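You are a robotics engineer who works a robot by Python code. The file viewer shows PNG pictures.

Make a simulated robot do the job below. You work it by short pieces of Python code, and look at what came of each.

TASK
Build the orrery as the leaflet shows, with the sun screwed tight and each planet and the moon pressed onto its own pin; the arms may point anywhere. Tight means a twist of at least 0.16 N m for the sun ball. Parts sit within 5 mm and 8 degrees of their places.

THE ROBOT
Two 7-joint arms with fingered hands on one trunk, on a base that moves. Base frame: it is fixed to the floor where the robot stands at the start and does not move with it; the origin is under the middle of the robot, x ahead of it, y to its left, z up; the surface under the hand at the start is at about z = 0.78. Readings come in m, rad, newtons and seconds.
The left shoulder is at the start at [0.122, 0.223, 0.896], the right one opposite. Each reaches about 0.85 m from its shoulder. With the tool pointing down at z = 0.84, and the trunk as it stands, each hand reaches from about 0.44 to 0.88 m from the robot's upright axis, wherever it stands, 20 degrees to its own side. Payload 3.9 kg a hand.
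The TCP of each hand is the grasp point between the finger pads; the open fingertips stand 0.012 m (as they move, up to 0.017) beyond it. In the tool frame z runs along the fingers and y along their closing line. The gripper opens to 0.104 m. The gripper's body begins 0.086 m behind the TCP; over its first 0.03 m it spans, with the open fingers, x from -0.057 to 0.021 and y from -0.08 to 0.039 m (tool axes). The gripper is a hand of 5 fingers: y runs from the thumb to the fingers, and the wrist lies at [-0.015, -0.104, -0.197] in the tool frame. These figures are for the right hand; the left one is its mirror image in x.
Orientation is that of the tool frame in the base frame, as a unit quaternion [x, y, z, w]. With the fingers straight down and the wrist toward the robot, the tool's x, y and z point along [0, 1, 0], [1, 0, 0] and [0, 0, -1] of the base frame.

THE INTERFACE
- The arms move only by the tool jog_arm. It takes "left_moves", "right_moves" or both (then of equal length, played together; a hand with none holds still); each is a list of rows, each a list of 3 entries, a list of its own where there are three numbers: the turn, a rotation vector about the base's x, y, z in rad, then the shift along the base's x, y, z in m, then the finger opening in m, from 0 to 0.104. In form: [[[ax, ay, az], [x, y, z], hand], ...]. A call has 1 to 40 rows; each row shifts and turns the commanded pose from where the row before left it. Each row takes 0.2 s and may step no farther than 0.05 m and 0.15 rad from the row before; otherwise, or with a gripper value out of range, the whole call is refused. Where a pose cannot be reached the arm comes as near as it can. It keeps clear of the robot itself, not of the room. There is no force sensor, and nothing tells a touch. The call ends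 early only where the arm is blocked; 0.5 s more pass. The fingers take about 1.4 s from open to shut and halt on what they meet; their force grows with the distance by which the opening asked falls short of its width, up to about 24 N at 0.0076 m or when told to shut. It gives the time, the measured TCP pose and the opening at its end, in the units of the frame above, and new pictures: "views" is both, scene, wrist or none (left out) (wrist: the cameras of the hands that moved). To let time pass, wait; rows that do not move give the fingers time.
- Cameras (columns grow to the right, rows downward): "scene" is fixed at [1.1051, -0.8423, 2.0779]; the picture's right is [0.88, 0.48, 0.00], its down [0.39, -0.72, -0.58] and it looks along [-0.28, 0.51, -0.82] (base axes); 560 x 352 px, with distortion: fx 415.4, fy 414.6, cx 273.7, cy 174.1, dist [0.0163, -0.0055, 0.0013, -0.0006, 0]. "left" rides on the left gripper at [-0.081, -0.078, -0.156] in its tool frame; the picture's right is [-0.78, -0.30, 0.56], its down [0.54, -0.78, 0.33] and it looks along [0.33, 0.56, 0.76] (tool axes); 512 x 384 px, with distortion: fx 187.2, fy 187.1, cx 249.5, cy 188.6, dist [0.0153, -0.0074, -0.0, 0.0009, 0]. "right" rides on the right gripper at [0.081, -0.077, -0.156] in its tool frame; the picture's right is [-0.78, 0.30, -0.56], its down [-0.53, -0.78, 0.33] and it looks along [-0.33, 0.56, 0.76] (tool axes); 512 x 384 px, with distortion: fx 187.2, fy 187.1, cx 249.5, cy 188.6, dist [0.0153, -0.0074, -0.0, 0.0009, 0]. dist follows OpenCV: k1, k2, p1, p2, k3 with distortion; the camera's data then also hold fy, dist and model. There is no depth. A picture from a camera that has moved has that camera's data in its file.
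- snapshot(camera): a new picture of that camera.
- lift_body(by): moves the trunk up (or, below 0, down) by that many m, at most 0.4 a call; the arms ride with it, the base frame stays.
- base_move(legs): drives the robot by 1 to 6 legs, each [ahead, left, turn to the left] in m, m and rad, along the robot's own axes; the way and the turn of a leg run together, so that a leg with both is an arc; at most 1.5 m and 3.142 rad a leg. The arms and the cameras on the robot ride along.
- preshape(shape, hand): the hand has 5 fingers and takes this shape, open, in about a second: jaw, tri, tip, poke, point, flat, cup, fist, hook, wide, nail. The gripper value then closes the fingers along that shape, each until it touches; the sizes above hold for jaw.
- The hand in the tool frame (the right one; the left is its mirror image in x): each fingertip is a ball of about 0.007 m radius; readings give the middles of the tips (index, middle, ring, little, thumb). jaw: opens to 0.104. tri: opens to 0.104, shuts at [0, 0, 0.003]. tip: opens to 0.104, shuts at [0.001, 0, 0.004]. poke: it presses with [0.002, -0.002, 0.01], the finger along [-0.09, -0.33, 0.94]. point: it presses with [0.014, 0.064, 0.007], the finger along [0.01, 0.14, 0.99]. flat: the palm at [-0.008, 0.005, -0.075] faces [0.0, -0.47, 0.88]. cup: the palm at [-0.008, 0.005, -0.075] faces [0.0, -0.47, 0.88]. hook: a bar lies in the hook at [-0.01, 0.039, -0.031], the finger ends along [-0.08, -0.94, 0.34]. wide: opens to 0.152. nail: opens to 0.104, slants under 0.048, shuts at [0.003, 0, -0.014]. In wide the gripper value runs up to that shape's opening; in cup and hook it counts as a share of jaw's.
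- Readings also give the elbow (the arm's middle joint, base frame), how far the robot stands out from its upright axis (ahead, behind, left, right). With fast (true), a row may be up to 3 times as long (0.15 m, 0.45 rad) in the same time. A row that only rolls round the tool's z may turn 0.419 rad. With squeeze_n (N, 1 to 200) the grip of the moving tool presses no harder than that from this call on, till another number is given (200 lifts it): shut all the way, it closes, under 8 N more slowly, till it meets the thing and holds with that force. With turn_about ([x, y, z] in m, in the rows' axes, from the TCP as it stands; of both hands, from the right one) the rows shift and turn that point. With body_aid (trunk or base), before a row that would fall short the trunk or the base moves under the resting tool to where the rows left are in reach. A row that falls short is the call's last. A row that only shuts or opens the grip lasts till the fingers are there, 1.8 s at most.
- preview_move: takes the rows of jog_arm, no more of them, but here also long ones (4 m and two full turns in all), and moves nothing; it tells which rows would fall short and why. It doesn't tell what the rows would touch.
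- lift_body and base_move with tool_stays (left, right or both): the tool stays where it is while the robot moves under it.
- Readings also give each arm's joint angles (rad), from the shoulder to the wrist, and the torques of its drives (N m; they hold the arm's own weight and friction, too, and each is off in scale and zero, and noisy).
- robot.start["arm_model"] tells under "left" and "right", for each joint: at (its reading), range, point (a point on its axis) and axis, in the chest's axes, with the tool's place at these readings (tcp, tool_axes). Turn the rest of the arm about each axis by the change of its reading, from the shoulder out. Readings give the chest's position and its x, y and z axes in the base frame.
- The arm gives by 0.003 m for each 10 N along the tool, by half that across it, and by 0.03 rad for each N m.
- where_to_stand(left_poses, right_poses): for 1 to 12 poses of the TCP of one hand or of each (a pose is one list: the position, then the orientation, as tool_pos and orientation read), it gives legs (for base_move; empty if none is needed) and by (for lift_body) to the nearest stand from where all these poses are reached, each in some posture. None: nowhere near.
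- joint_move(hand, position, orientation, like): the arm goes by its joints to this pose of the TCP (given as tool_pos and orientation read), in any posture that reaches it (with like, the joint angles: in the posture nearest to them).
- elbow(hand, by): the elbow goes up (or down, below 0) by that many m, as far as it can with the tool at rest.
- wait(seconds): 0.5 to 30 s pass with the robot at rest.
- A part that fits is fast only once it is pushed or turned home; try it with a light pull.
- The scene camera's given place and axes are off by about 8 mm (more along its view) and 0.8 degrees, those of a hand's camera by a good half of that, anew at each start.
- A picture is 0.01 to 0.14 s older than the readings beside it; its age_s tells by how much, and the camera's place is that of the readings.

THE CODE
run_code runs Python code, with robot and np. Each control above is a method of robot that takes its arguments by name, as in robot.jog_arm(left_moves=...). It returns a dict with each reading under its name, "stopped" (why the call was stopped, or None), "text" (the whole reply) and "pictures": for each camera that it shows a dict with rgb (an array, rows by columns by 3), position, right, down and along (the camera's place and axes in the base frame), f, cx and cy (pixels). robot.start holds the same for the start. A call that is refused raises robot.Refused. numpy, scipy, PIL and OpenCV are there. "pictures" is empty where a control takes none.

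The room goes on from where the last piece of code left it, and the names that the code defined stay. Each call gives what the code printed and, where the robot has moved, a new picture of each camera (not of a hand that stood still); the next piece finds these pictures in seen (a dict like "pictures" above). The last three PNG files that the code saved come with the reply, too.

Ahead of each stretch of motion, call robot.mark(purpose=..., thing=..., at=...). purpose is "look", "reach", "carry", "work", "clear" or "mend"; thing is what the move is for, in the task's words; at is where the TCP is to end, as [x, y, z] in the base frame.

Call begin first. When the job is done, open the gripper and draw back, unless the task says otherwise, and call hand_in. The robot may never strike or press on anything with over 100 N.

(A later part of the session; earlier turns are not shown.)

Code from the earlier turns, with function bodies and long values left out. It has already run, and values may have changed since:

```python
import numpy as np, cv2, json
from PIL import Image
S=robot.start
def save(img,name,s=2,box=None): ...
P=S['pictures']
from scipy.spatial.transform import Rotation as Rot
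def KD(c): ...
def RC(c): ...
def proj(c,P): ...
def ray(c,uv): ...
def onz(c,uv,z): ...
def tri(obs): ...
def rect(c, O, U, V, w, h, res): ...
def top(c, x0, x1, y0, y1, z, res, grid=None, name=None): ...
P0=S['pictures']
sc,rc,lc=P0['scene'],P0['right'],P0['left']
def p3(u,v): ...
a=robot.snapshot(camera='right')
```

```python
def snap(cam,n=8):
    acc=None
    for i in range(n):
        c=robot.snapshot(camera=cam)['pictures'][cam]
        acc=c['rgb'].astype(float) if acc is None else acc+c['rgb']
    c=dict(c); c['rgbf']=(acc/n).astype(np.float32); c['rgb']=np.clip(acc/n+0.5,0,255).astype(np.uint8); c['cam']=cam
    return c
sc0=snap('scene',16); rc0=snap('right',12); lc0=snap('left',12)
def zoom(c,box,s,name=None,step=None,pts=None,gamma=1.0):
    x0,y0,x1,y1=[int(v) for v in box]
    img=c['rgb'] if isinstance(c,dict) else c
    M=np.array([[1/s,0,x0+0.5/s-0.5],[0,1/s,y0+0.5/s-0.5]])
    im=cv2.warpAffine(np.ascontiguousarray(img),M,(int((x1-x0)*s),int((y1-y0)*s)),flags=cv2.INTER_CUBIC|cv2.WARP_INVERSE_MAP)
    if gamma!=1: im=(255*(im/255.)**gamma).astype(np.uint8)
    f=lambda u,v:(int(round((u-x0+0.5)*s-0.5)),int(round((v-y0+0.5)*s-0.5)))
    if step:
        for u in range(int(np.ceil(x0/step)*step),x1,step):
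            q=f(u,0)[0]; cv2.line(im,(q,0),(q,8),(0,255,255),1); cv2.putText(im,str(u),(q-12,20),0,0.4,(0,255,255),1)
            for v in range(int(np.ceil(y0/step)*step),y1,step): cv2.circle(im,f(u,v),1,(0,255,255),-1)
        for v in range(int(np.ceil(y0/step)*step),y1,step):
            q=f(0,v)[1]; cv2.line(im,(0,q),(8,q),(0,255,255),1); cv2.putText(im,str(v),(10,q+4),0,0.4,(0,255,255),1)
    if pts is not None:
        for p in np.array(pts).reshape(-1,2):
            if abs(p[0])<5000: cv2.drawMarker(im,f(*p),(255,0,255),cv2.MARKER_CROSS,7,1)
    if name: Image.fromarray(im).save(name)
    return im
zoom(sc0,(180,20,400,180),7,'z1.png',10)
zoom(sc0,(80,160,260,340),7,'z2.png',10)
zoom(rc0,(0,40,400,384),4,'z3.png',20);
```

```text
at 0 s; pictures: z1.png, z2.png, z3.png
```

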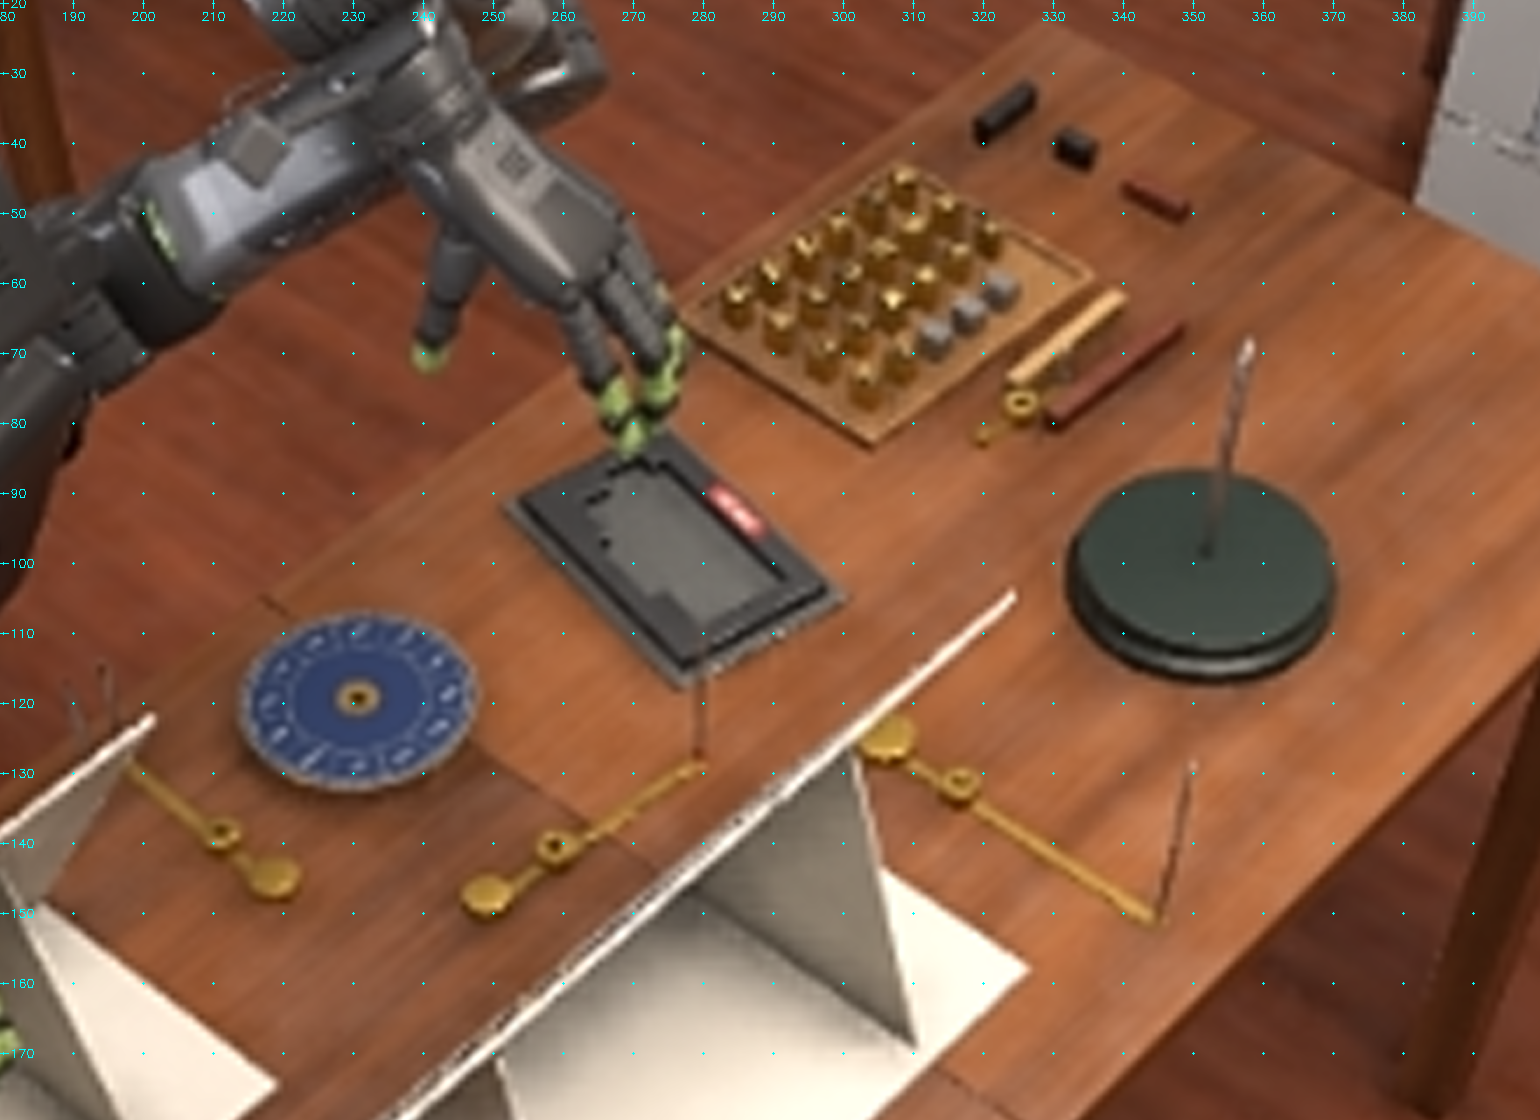

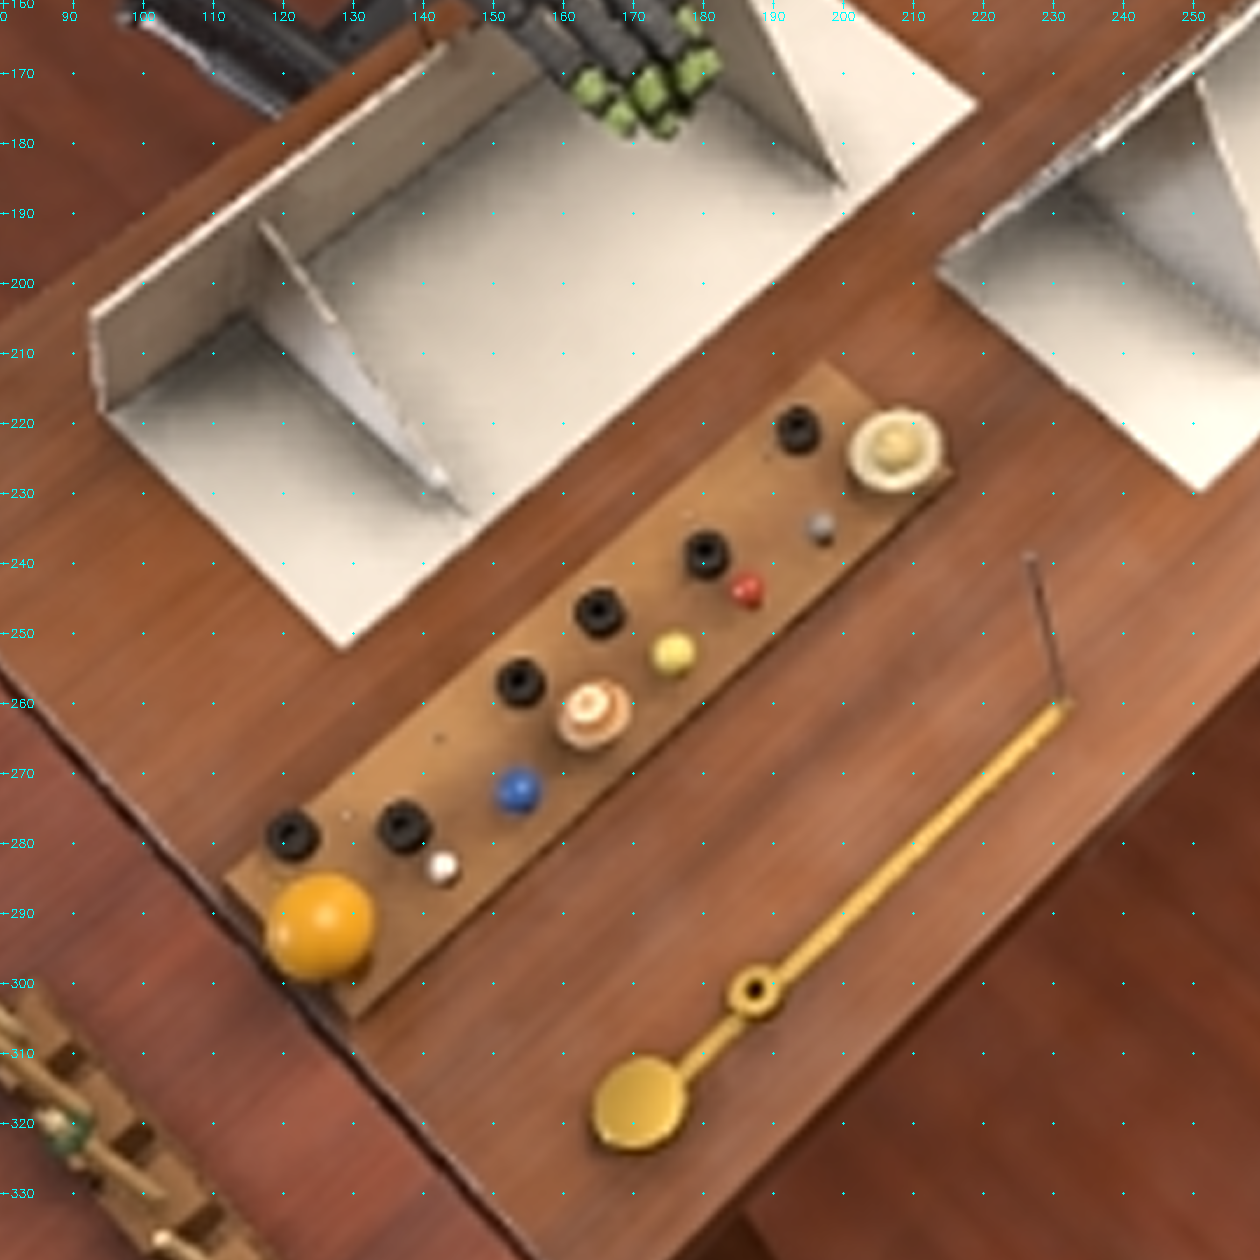

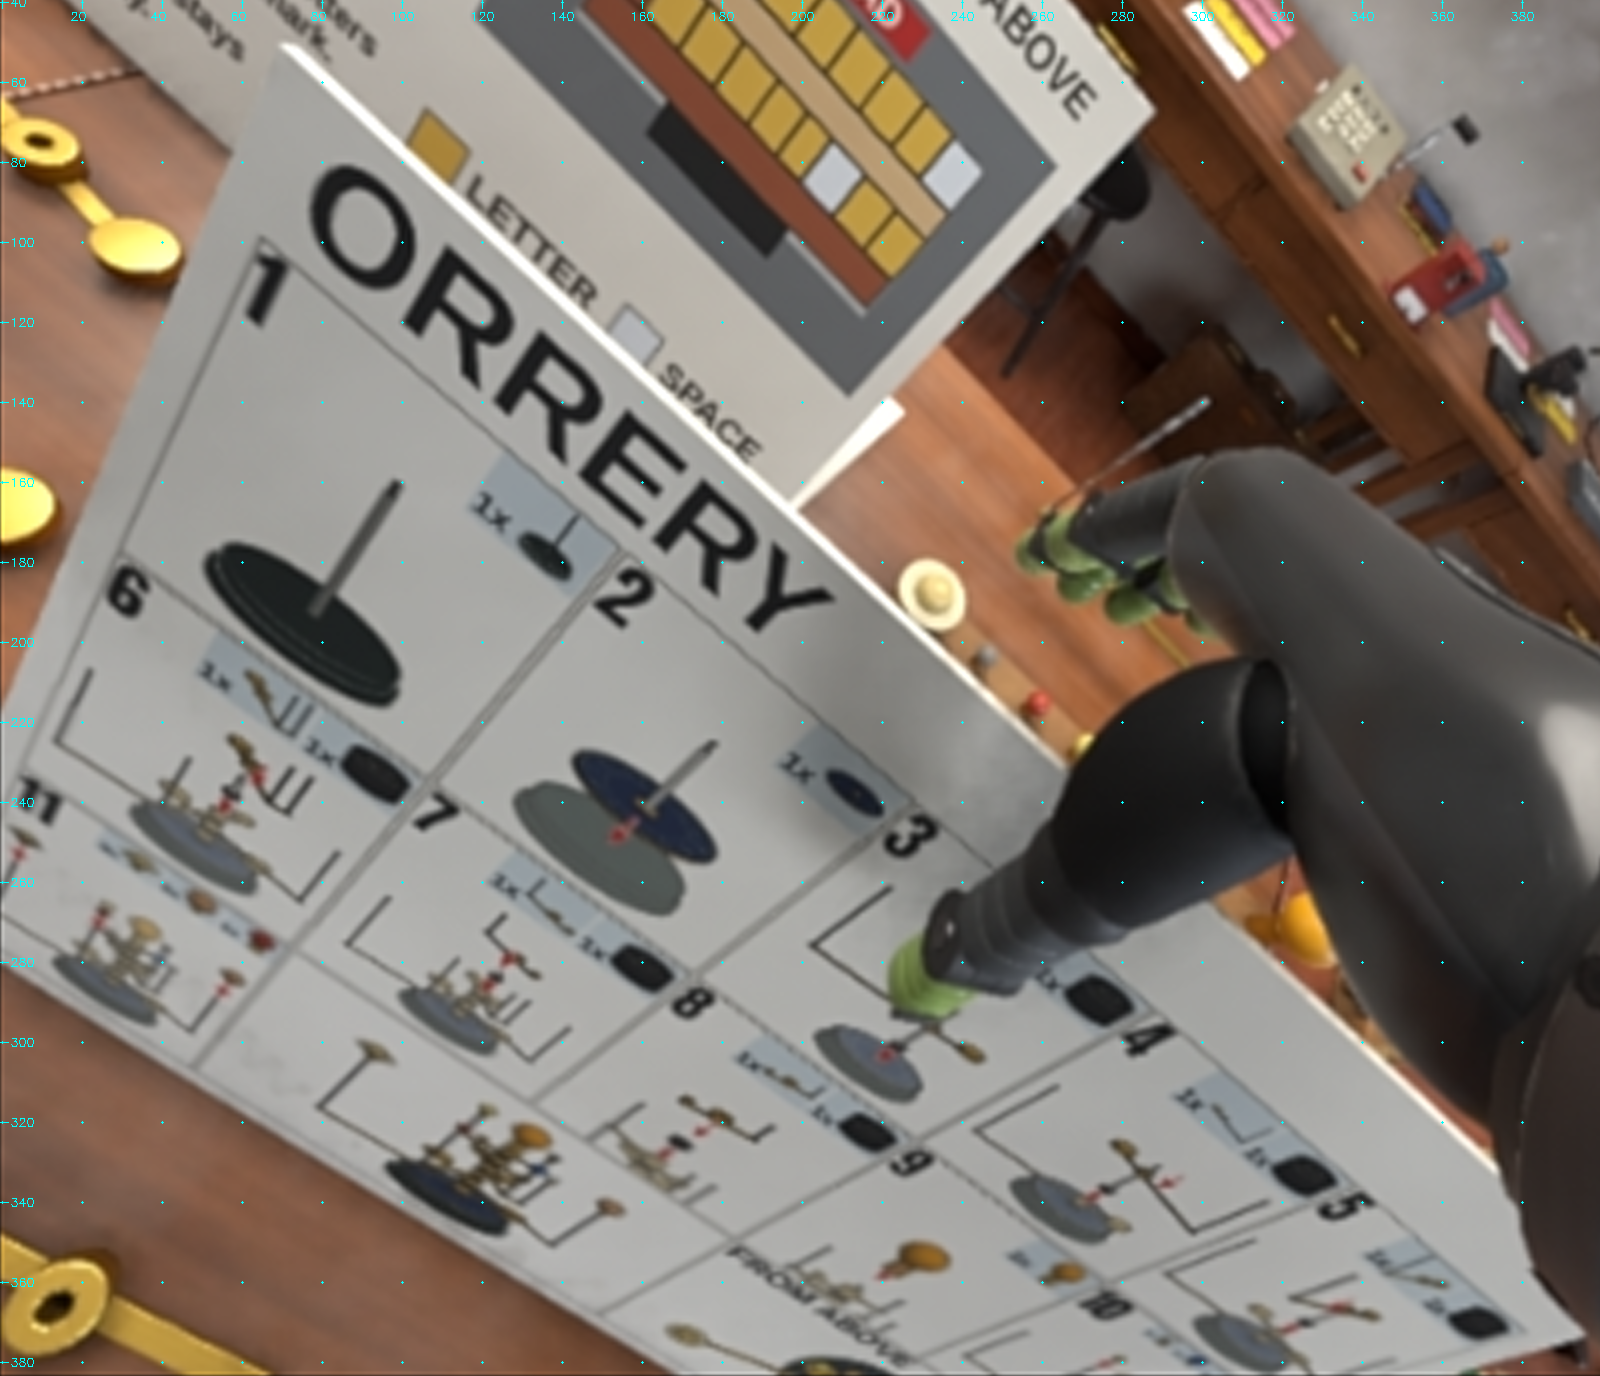

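```python
from scipy.optimize import least_squares
z1=lambda x,y:(180+(x+.5)/7-.5,20+(y+.5)/7-.5)
z2=lambda x,y:(80+(x+.5)/7-.5,160+(y+.5)/7-.5)
z3=lambda x,y:((x+.5)/4-.5,40+(y+.5)/4-.5)
OB={'dial':dict(s=z1(358,697),l=p3(1099,963)),
'Ehub':dict(s=z1(554,846),l=p3(1015,692),r=z3(40,142)),
'Ecw':dict(s=z1(486,893),l=p3(1096,684),r=z3(135,246)),
'Dhub':dict(s=z1(219,830),l=p3(1359,929)),
'Dcw':dict(s=z1(273,876),l=p3(1314,830)),
'Chub':dict(s=z1(959,783),l=p3(770,598)),
'Ccw':dict(s=z1(887,735),l=p3(779,650)),
'LfootFL':dict(s=z1(277,1084),l=p3(1423,613)),
'PfootFR':dict(s=z2(1200,492),r=z3(905,410)),
'saturn':dict(s=z2(895,449),r=z3(932,594)),
'merc':dict(s=z2(821,527),r=z3(985,656)),
'mars':dict(s=z2(747,589),r=z3(1038,704)),
'Apin':dict(s=z2(1029,555),r=z3(1208,401)),
'LTL':dict(s=z1(153,716),r=z3(286,45)),
'LTR':dict(s=z2(92,316),r=z3(1582,1337)),
'PTL':dict(s=z1(1014,594),l=p3(648,360)),
'ch1':dict(s=z1(502,508),l=p3(853,1067)),
'ch2':dict(s=z1(680,690),l=p3(853,774)),
}
def adj(c,d):
    # d: translation(3) and rotation(3), both in camera axes
    R=RC(c); c2=dict(c); c2['position']=np.array(c['position'])+d[:3]@R
    R2=Rot.from_rotvec(d[3:]).as_matrix().T@R
    c2['right'],c2['down'],c2['along']=R2; return c2
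C0={'s':sc0,'l':lc0,'r':rc0}
names=list(OB)
X0=np.array([tri([(C0[k],uv) for k,uv in OB[n].items()])[0] for n in names])
flat=['Ehub','Ecw','Dhub','Dcw','Chub','Ccw']
def res(x):
    cs={k:adj(C0[k],x[6*i:6*i+6]) for i,k in enumerate('slr')}
    X=x[18:].reshape(-1,3); r=[]
    for n,p in zip(names,X):
        for k,uv in OB[n].items(): r+=list((proj(cs[k],p)-uv)/(0.4 if n not in('LTL','LTR','PTL') or k=='s' else 1.5))
    r+=list(x[:6]/np.array([.006,.006,.01,.01,.01,.01]))
    r+=list(x[6:12]/np.array([.003,.003,.004,.005,.005,.005]))+list(x[12:18]/np.array([.003,.003,.004,.005,.005,.005]))
    zs=np.array([X[names.index(n),2] for n in flat]); r+=list((zs-zs.mean())/0.001)
    r.append((X[names.index('LfootFL'),2]-X[names.index('PfootFR'),2])/0.001)
    r.append((X[names.index('LTL'),2]-X[names.index('LTR'),2])/0.001)
    return np.array(r)
o=least_squares(res,np.r_[np.zeros(18),X0.ravel()],loss='soft_l1',x_scale=0.01)
print(o.x[:18].reshape(3,6),o.cost)
W=dict(zip(names,o.x[18:].reshape(-1,3)))
dS,dL,dR=o.x[:18].reshape(3,6)
cs={k:adj(C0[k],o.x[6*i:6*i+6]) for i,k in enumerate('slr')}
for n in names: print(n,W[n],[np.round(proj(cs[k],W[n])-uv,1) for k,uv in OB[n].items()])
top(cs['s'],0.1,1.1,-0.9,0.9,0.783,0.001,0.1,'t_scene.png');
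```

```text
[[ 0.0083 -0.0029  0.0061 -0.014  -0.0039  0.0039]
 [-0.0004  0.0003  0.0028 -0.0004  0.0003  0.0001]
 [ 0.0022  0.0024 -0.0012 -0.007   0.0008  0.0013]] 13.434925026553957
dial [0.3868 0.1017 0.7805] [array([-0.,  0.]), array([-0., -0.])]
Ehub [0.5453 0.0607 0.7775] [array([ 0.2, -0. ]), array([0.1, 0.3]), array([ 0.1, -0.1])]
Ecw [0.5277 0.0119 0.7772] [array([-0.1,  0.1]), array([ 0.1, -0. ]), array([-0. , -0.1])]
Dhub [ 0.3693 -0.0222  0.7776] [array([-0.1,  0.2]), array([-0.,  0.])]
Dcw [ 0.4139 -0.0351  0.7774] [array([-0.2, -0. ]), array([-0., -0.])]
Chub [0.7294 0.2147 0.7776] [array([ 0.3, -0.2]), array([0.3, 0.1])]
Ccw [0.6752 0.2267 0.7774] [array([-0.,  0.]), array([-0., -0.])]
LfootFL [ 0.4901 -0.1495  0.7717] [array([-0.2, -0.7]), array([-0. , -0.2])]
PfootFR [ 0.7192 -0.2965  0.7723] [array([0.2, 0.1]), array([-0.2,  0.2])]
saturn [ 0.5843 -0.3598  0.8029] [array([ 0.1, -0.1]), array([0. , 0.1])]
merc [ 0.5729 -0.41    0.7952] [array([-0.1,  0. ]), array([-0. , -0.1])]
mars [ 0.5621 -0.4547  0.7987] [array([-0.,  0.]), array([-0., -0.])]
Apin [ 0.7185 -0.4243  0.9361] [array([ 0.2, -0.1]), array([0.1, 0.2])]
LTL [ 0.4528 -0.1406  1.0365] [array([0.4, 0.4]), array([-0.8,  1.1])]
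LTR [ 0.3531 -0.5518  1.0348] [array([-0.1, -0.3]), array([ 6. , -1.2])]
PTL [0.776  0.1279 1.0348] [array([-0. ,  0.1]), array([-0.6,  0. ])]
ch1 [0.3675 0.2995 0.755 ] [array([-0.2,  0.1]), array([-0.1, -0. ])]
ch2 [0.5464 0.2082 0.7666] [array([-0.1,  0.1]), array([-0.1, -0. ])]
at 0 s; pictures: t_scene.png
```

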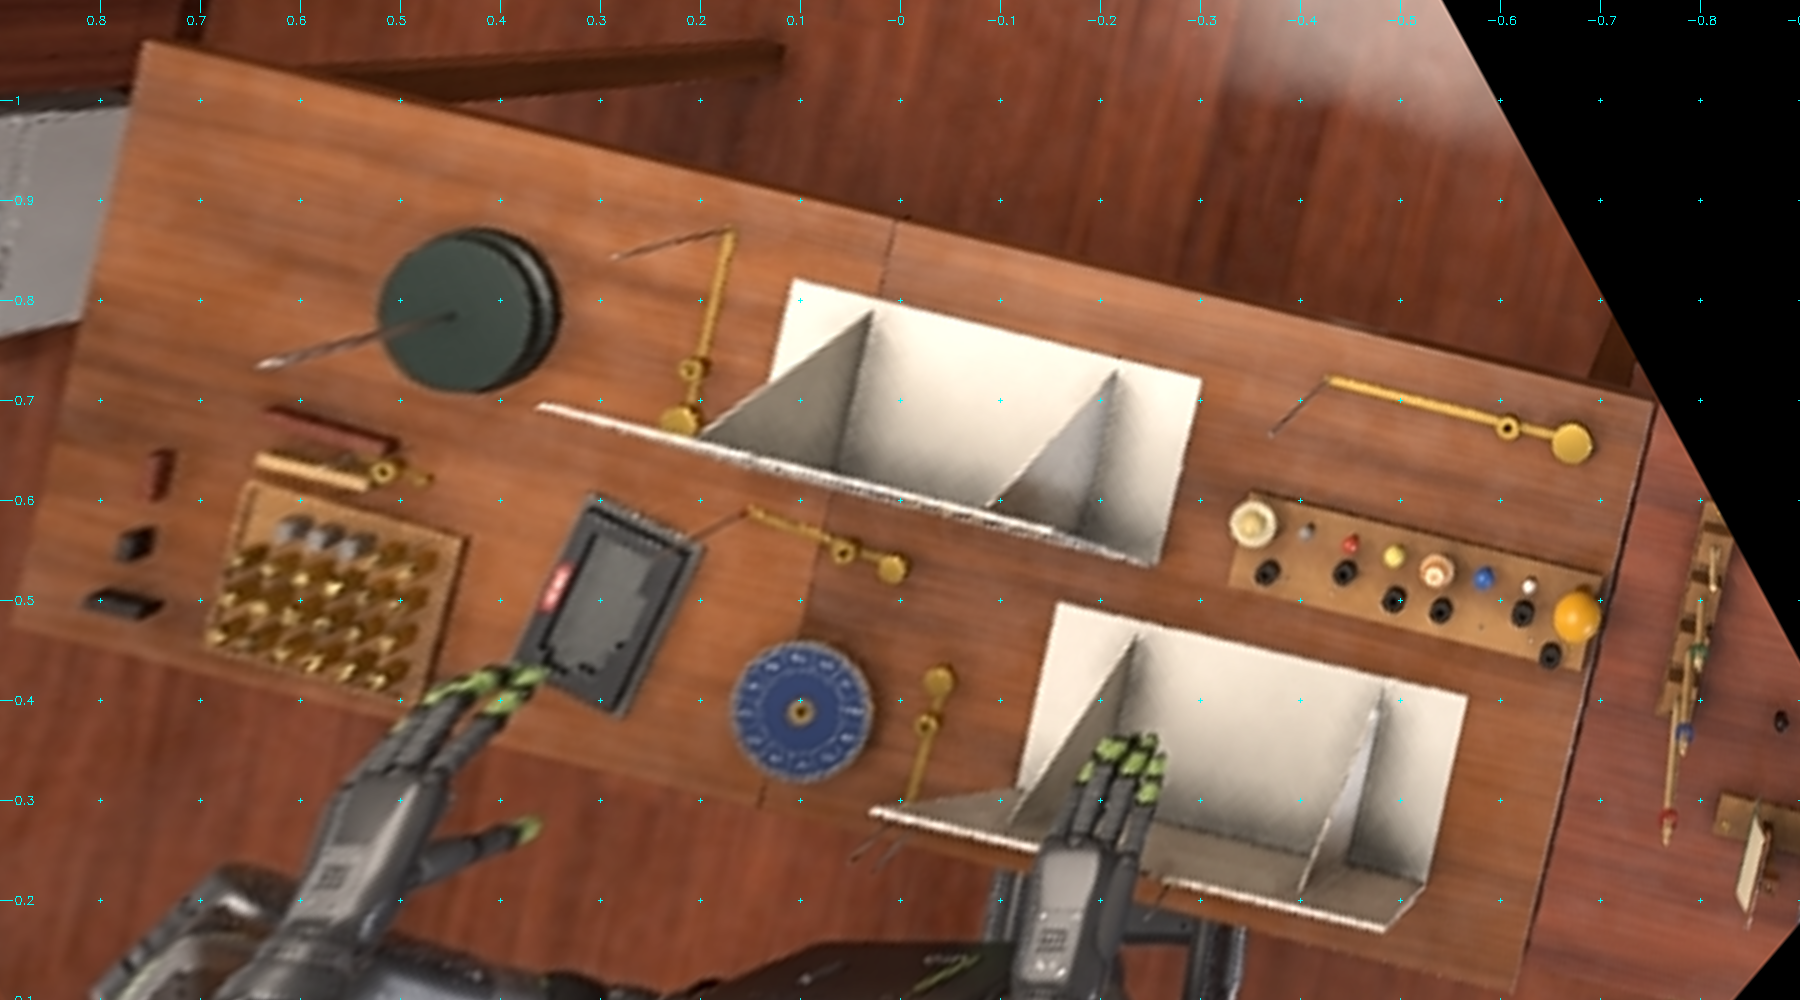

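```python
th=np.radians(-13.5); EA=np.array([np.cos(th),np.sin(th),0]); EL=np.array([-np.sin(th),np.cos(th),0]); EZ=np.array([0,0,1.])
def T(a,l,z): return EA*a+EL*l+EZ*z
def toT(p): p=np.asarray(p); return np.stack([p@EA,p@EL,p[...,2]],-1)
for n in names: print(n,toT(W[n]))
# leaflet plane
b1=onz(cs['r'],z3(0,960),0.774); b2=onz(cs['r'],z3(690,1375),0.774); print(toT(b1),toT(b2))
TL=W['LTL']; U=W['LTR']-TL; U[2]=0; U/=np.linalg.norm(U)
V=b1-TL; V-=U*(V@U); print(np.linalg.norm(V)); V/=np.linalg.norm(V); print(U,V)
im=rect(cs['r'],TL,U,V,0.43,0.31,0.00025); Image.fromarray(im).save('leaf.png')
r=robot.preview_move(right_moves=[[[0,0,0],[0,0,0.1],0.1]]); print(r)
r=robot.where_to_stand(left_poses=[[0.79,0.425,0.97,0.707,0.707,0,0]]); print(r)
```

```text
dial [0.3524 0.1892 0.7805]
Ehub [0.5161 0.1863 0.7775]
Ecw [0.5103 0.1347 0.7772]
Dhub [0.3643 0.0647 0.7776]
Dcw [0.4107 0.0625 0.7774]
Chub [0.6591 0.3791 0.7776]
Ccw [0.6036 0.3781 0.7774]
LfootFL [ 0.5115 -0.0309  0.7717]
PfootFR [ 0.7685 -0.1205  0.7723]
saturn [ 0.6522 -0.2134  0.8029]
merc [ 0.6528 -0.265   0.7952]
mars [ 0.6528 -0.3109  0.7987]
Apin [ 0.7977 -0.2448  0.9361]
LTL [ 0.4731 -0.031   1.0365]
LTR [ 0.4722 -0.4541  1.0348]
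PTL [0.7247 0.3055 1.0348]
ch1 [0.2874 0.3771 0.755 ]
ch2 [0.4827 0.33   0.7666]
[ 0.3179 -0.0623  0.774 ] [ 0.3242 -0.3418  0.774 ]
0.3049729960952399
[-0.2356 -0.9718  0.    ] [-0.4945  0.1199 -0.8608]
{'stopped': None, 'text': 'every row is in reach\nright fingertips at the last pose, as now bent (base frame): [[0.486, -0.312, 1.111], [0.487, -0.329, 1.11], [0.487, -0.346, 1.114], [0.485, -0.361, 1.133], [0.369, -0.318, 1.112]]', 'every row is in reach': '', 'right fingertips at the last pose, as now bent (base frame)': [[0.486, -0.312, 1.111], [0.487, -0.329, 1.11], [0.487, -0.346, 1.114], [0.485, -0.361, 1.133], [0.369, -0.318, 1.112]], 'pictures': {}}
{'stopped': None, 'text': 'legs: [[0.15, 0.075, 0.0]]\nby: 0.1', 'legs': [[0.15, 0.075, 0.0]], 'by': 0.1, 'pictures': {}}
at 0 s; pictures: scene, leaf.png
```

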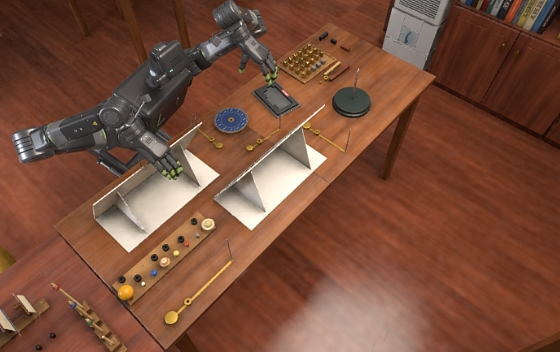

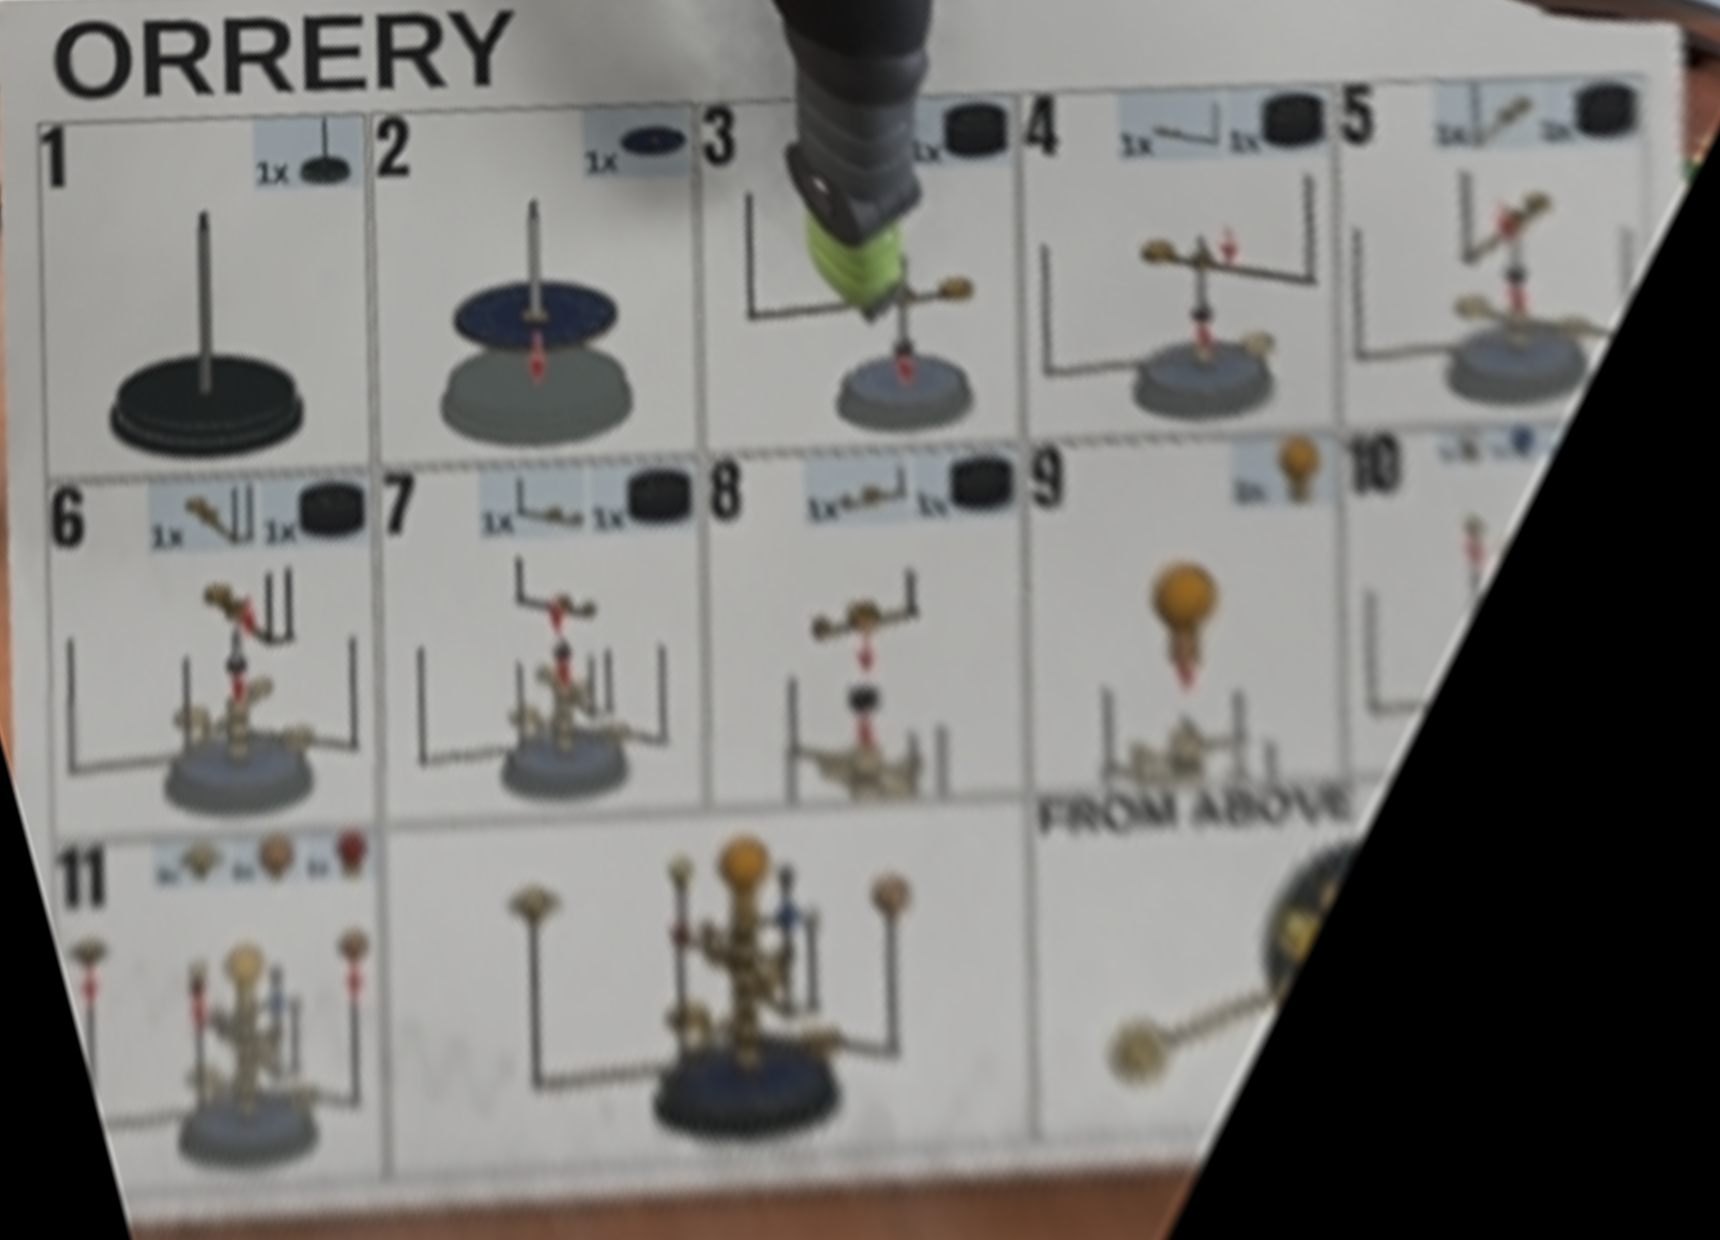

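```python
zoom(lc0,(310,255,512,384),8,'z1.png',10)
zoom(lc0,(170,160,390,300),7,'z2.png',10)
top(cs['l'],0.27,0.6,-0.08,0.22,0.7775,0.00025,0.05,'z3.png');
```

```text
at 0 s; pictures: z1.png, z2.png, z3.png
```

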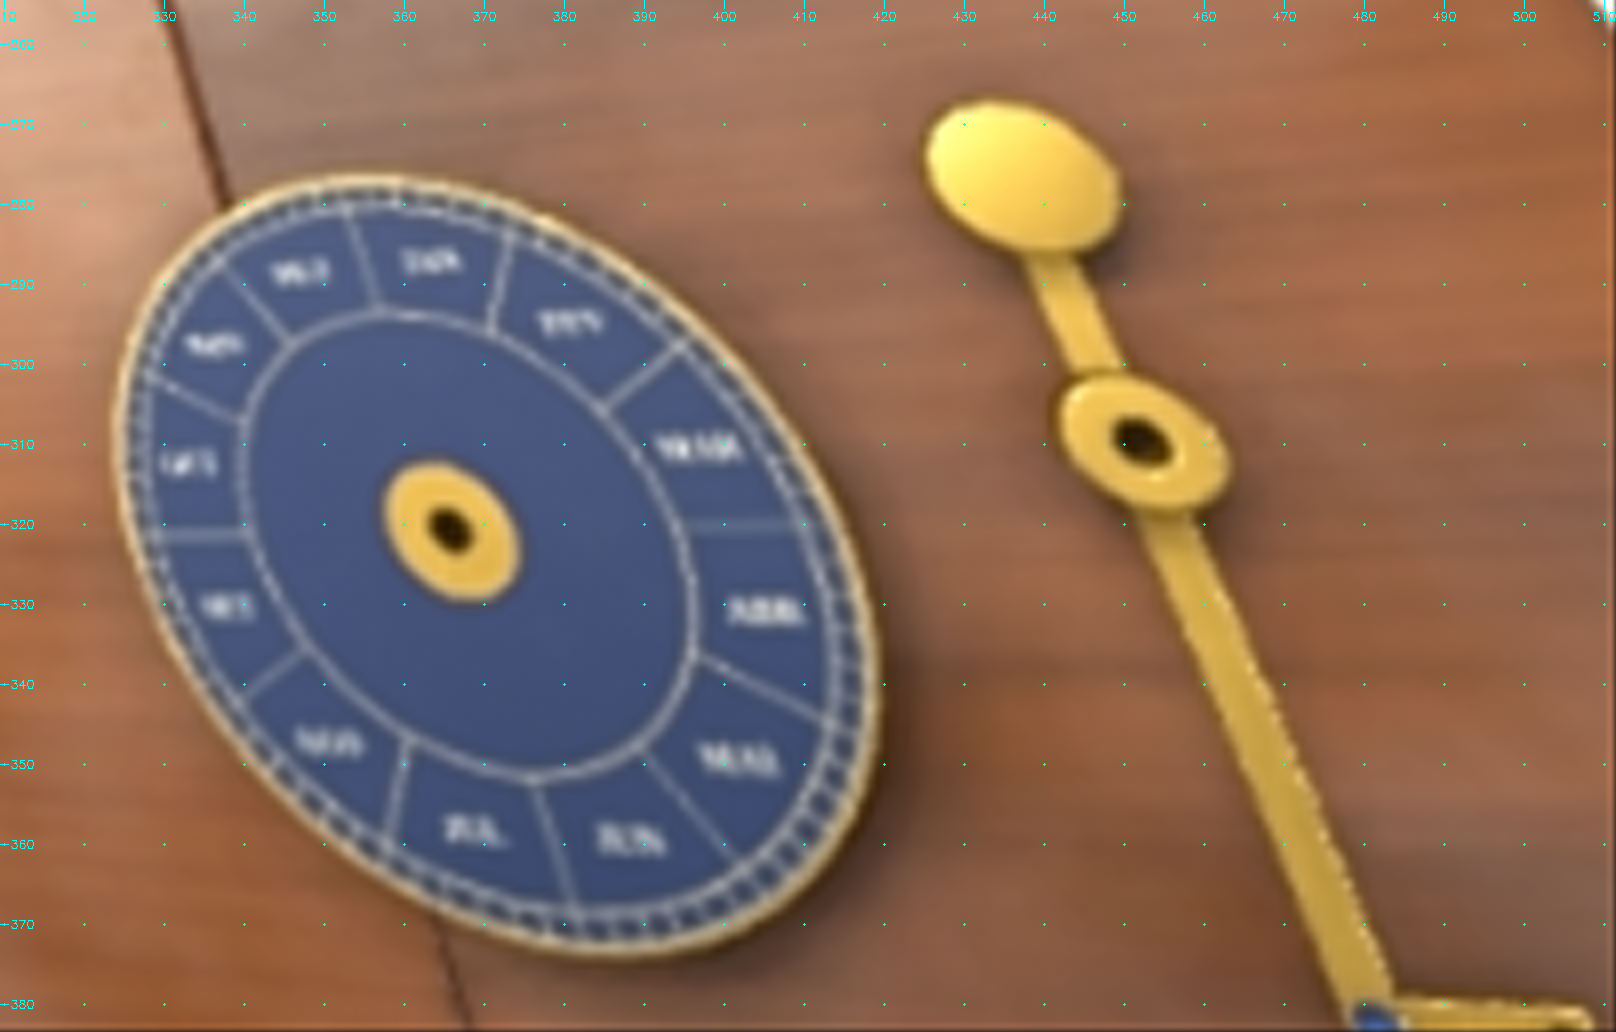

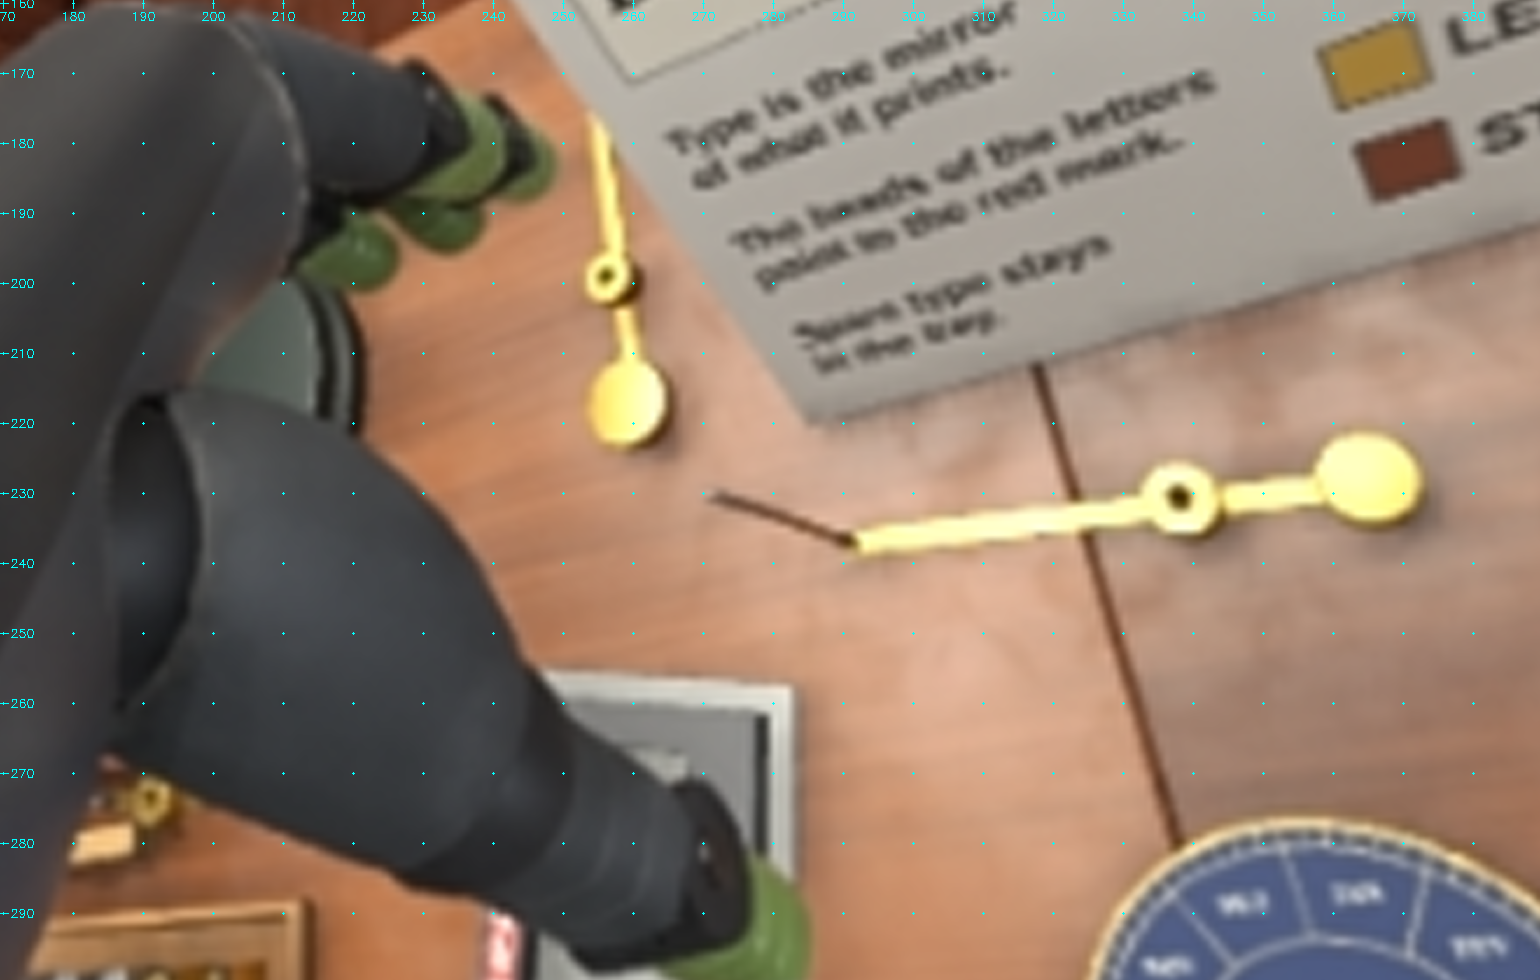

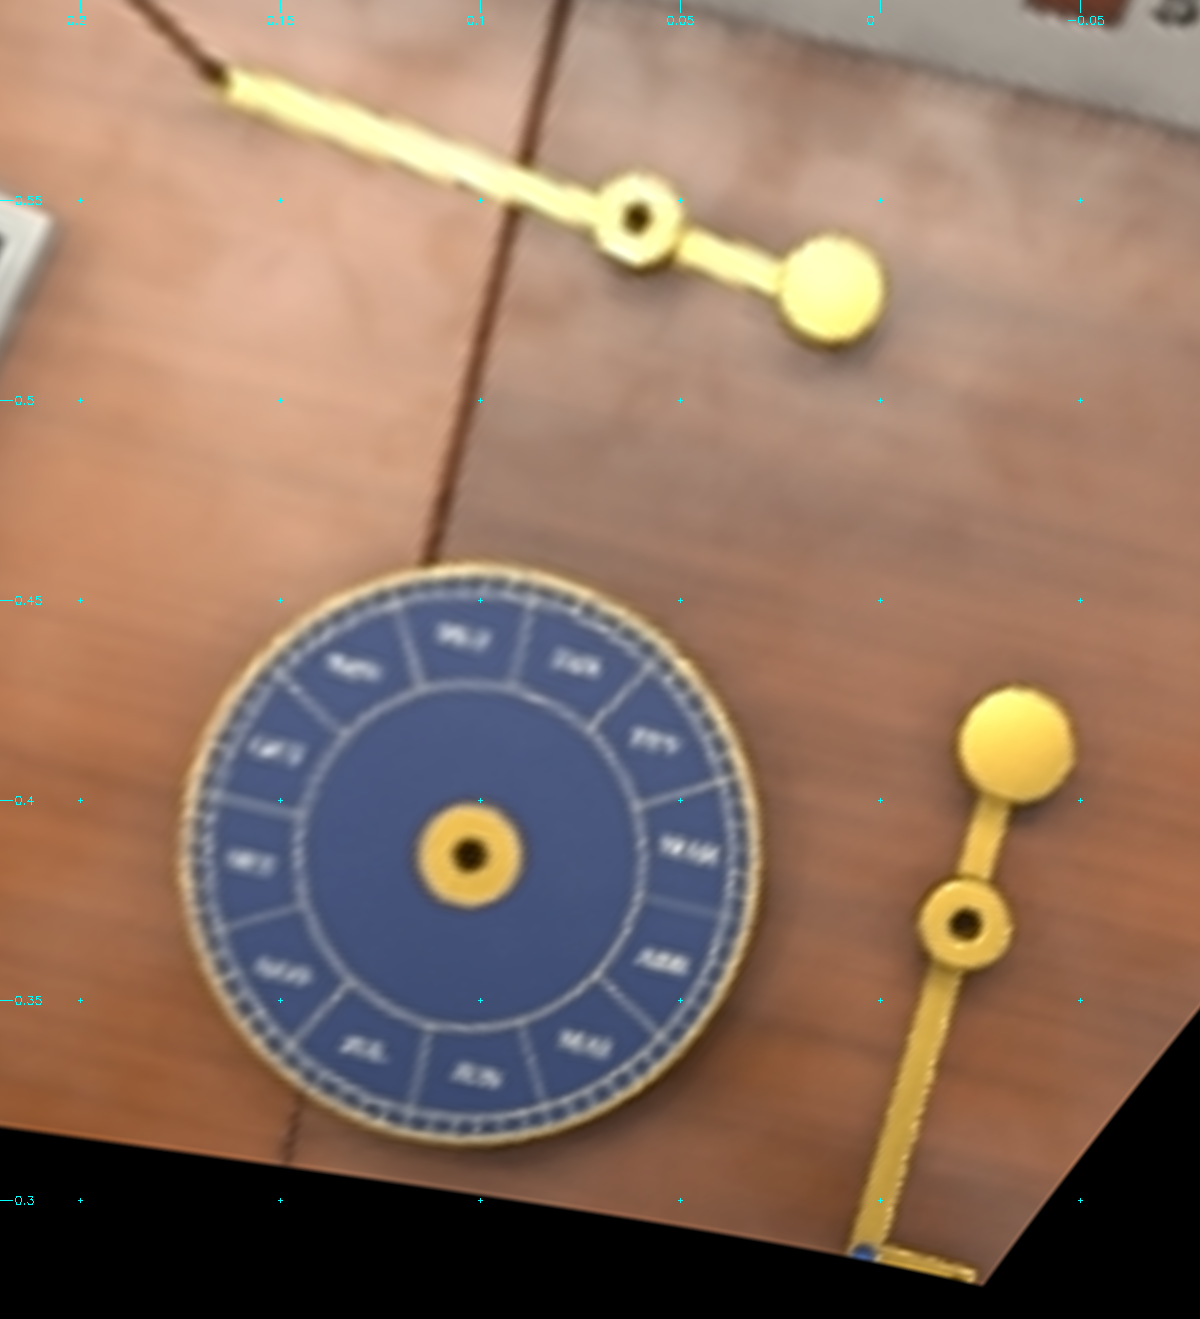

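```python
def topT(c,a0,a1,l0,l1,z,res,grid=None,name=None,pts=None):
    im=rect(c,T(a1,l1,z),-EL,-EA,l1-l0,a1-a0,res).copy()
    if grid:
        for x in np.arange(np.ceil(a0/grid)*grid,a1,grid):
            r=int(round((a1-x)/res)); cv2.line(im,(0,r),(12,r),(0,255,255),1); cv2.putText(im,'%.3g'%round(x,4),(14,r+4),0,0.4,(0,255,255),1)
            for y in np.arange(np.ceil(l0/grid)*grid,l1,grid):
                cv2.drawMarker(im,(int(round((l1-y)/res)),r),(0,255,255),cv2.MARKER_CROSS,5,1)
        for y in np.arange(np.ceil(l0/grid)*grid,l1,grid):
            q=int(round((l1-y)/res)); cv2.line(im,(q,0),(q,12),(0,255,255),1); cv2.putText(im,'%.3g'%round(y,4),(q-14,24),0,0.4,(0,255,255),1)
    if pts is not None:
        for p in pts: cv2.drawMarker(im,(int(round((l1-p[1])/res)),int(round((a1-p[0])/res))),(255,0,255),cv2.MARKER_CROSS,9,1)
    if name: Image.fromarray(im).save(name)
    return im
topT(cs['s'],-1.6,2.0,-1.4,2.6,0.0,0.003,0.2,'z1.png')
topT(cs['s'],-0.2,1.0,-1.0,1.05,0.778,0.0012,0.1,'z2.png')
print(toT(onz(cs['s'],(351.9,98.4),0.797)),toT(onz(cs['s'],(357.8,68.2),0.95)))
```

```text
[0.6642 0.6075 0.797 ] [0.6559 0.6197 0.95  ]
at 0 s; pictures: z1.png, z2.png
```

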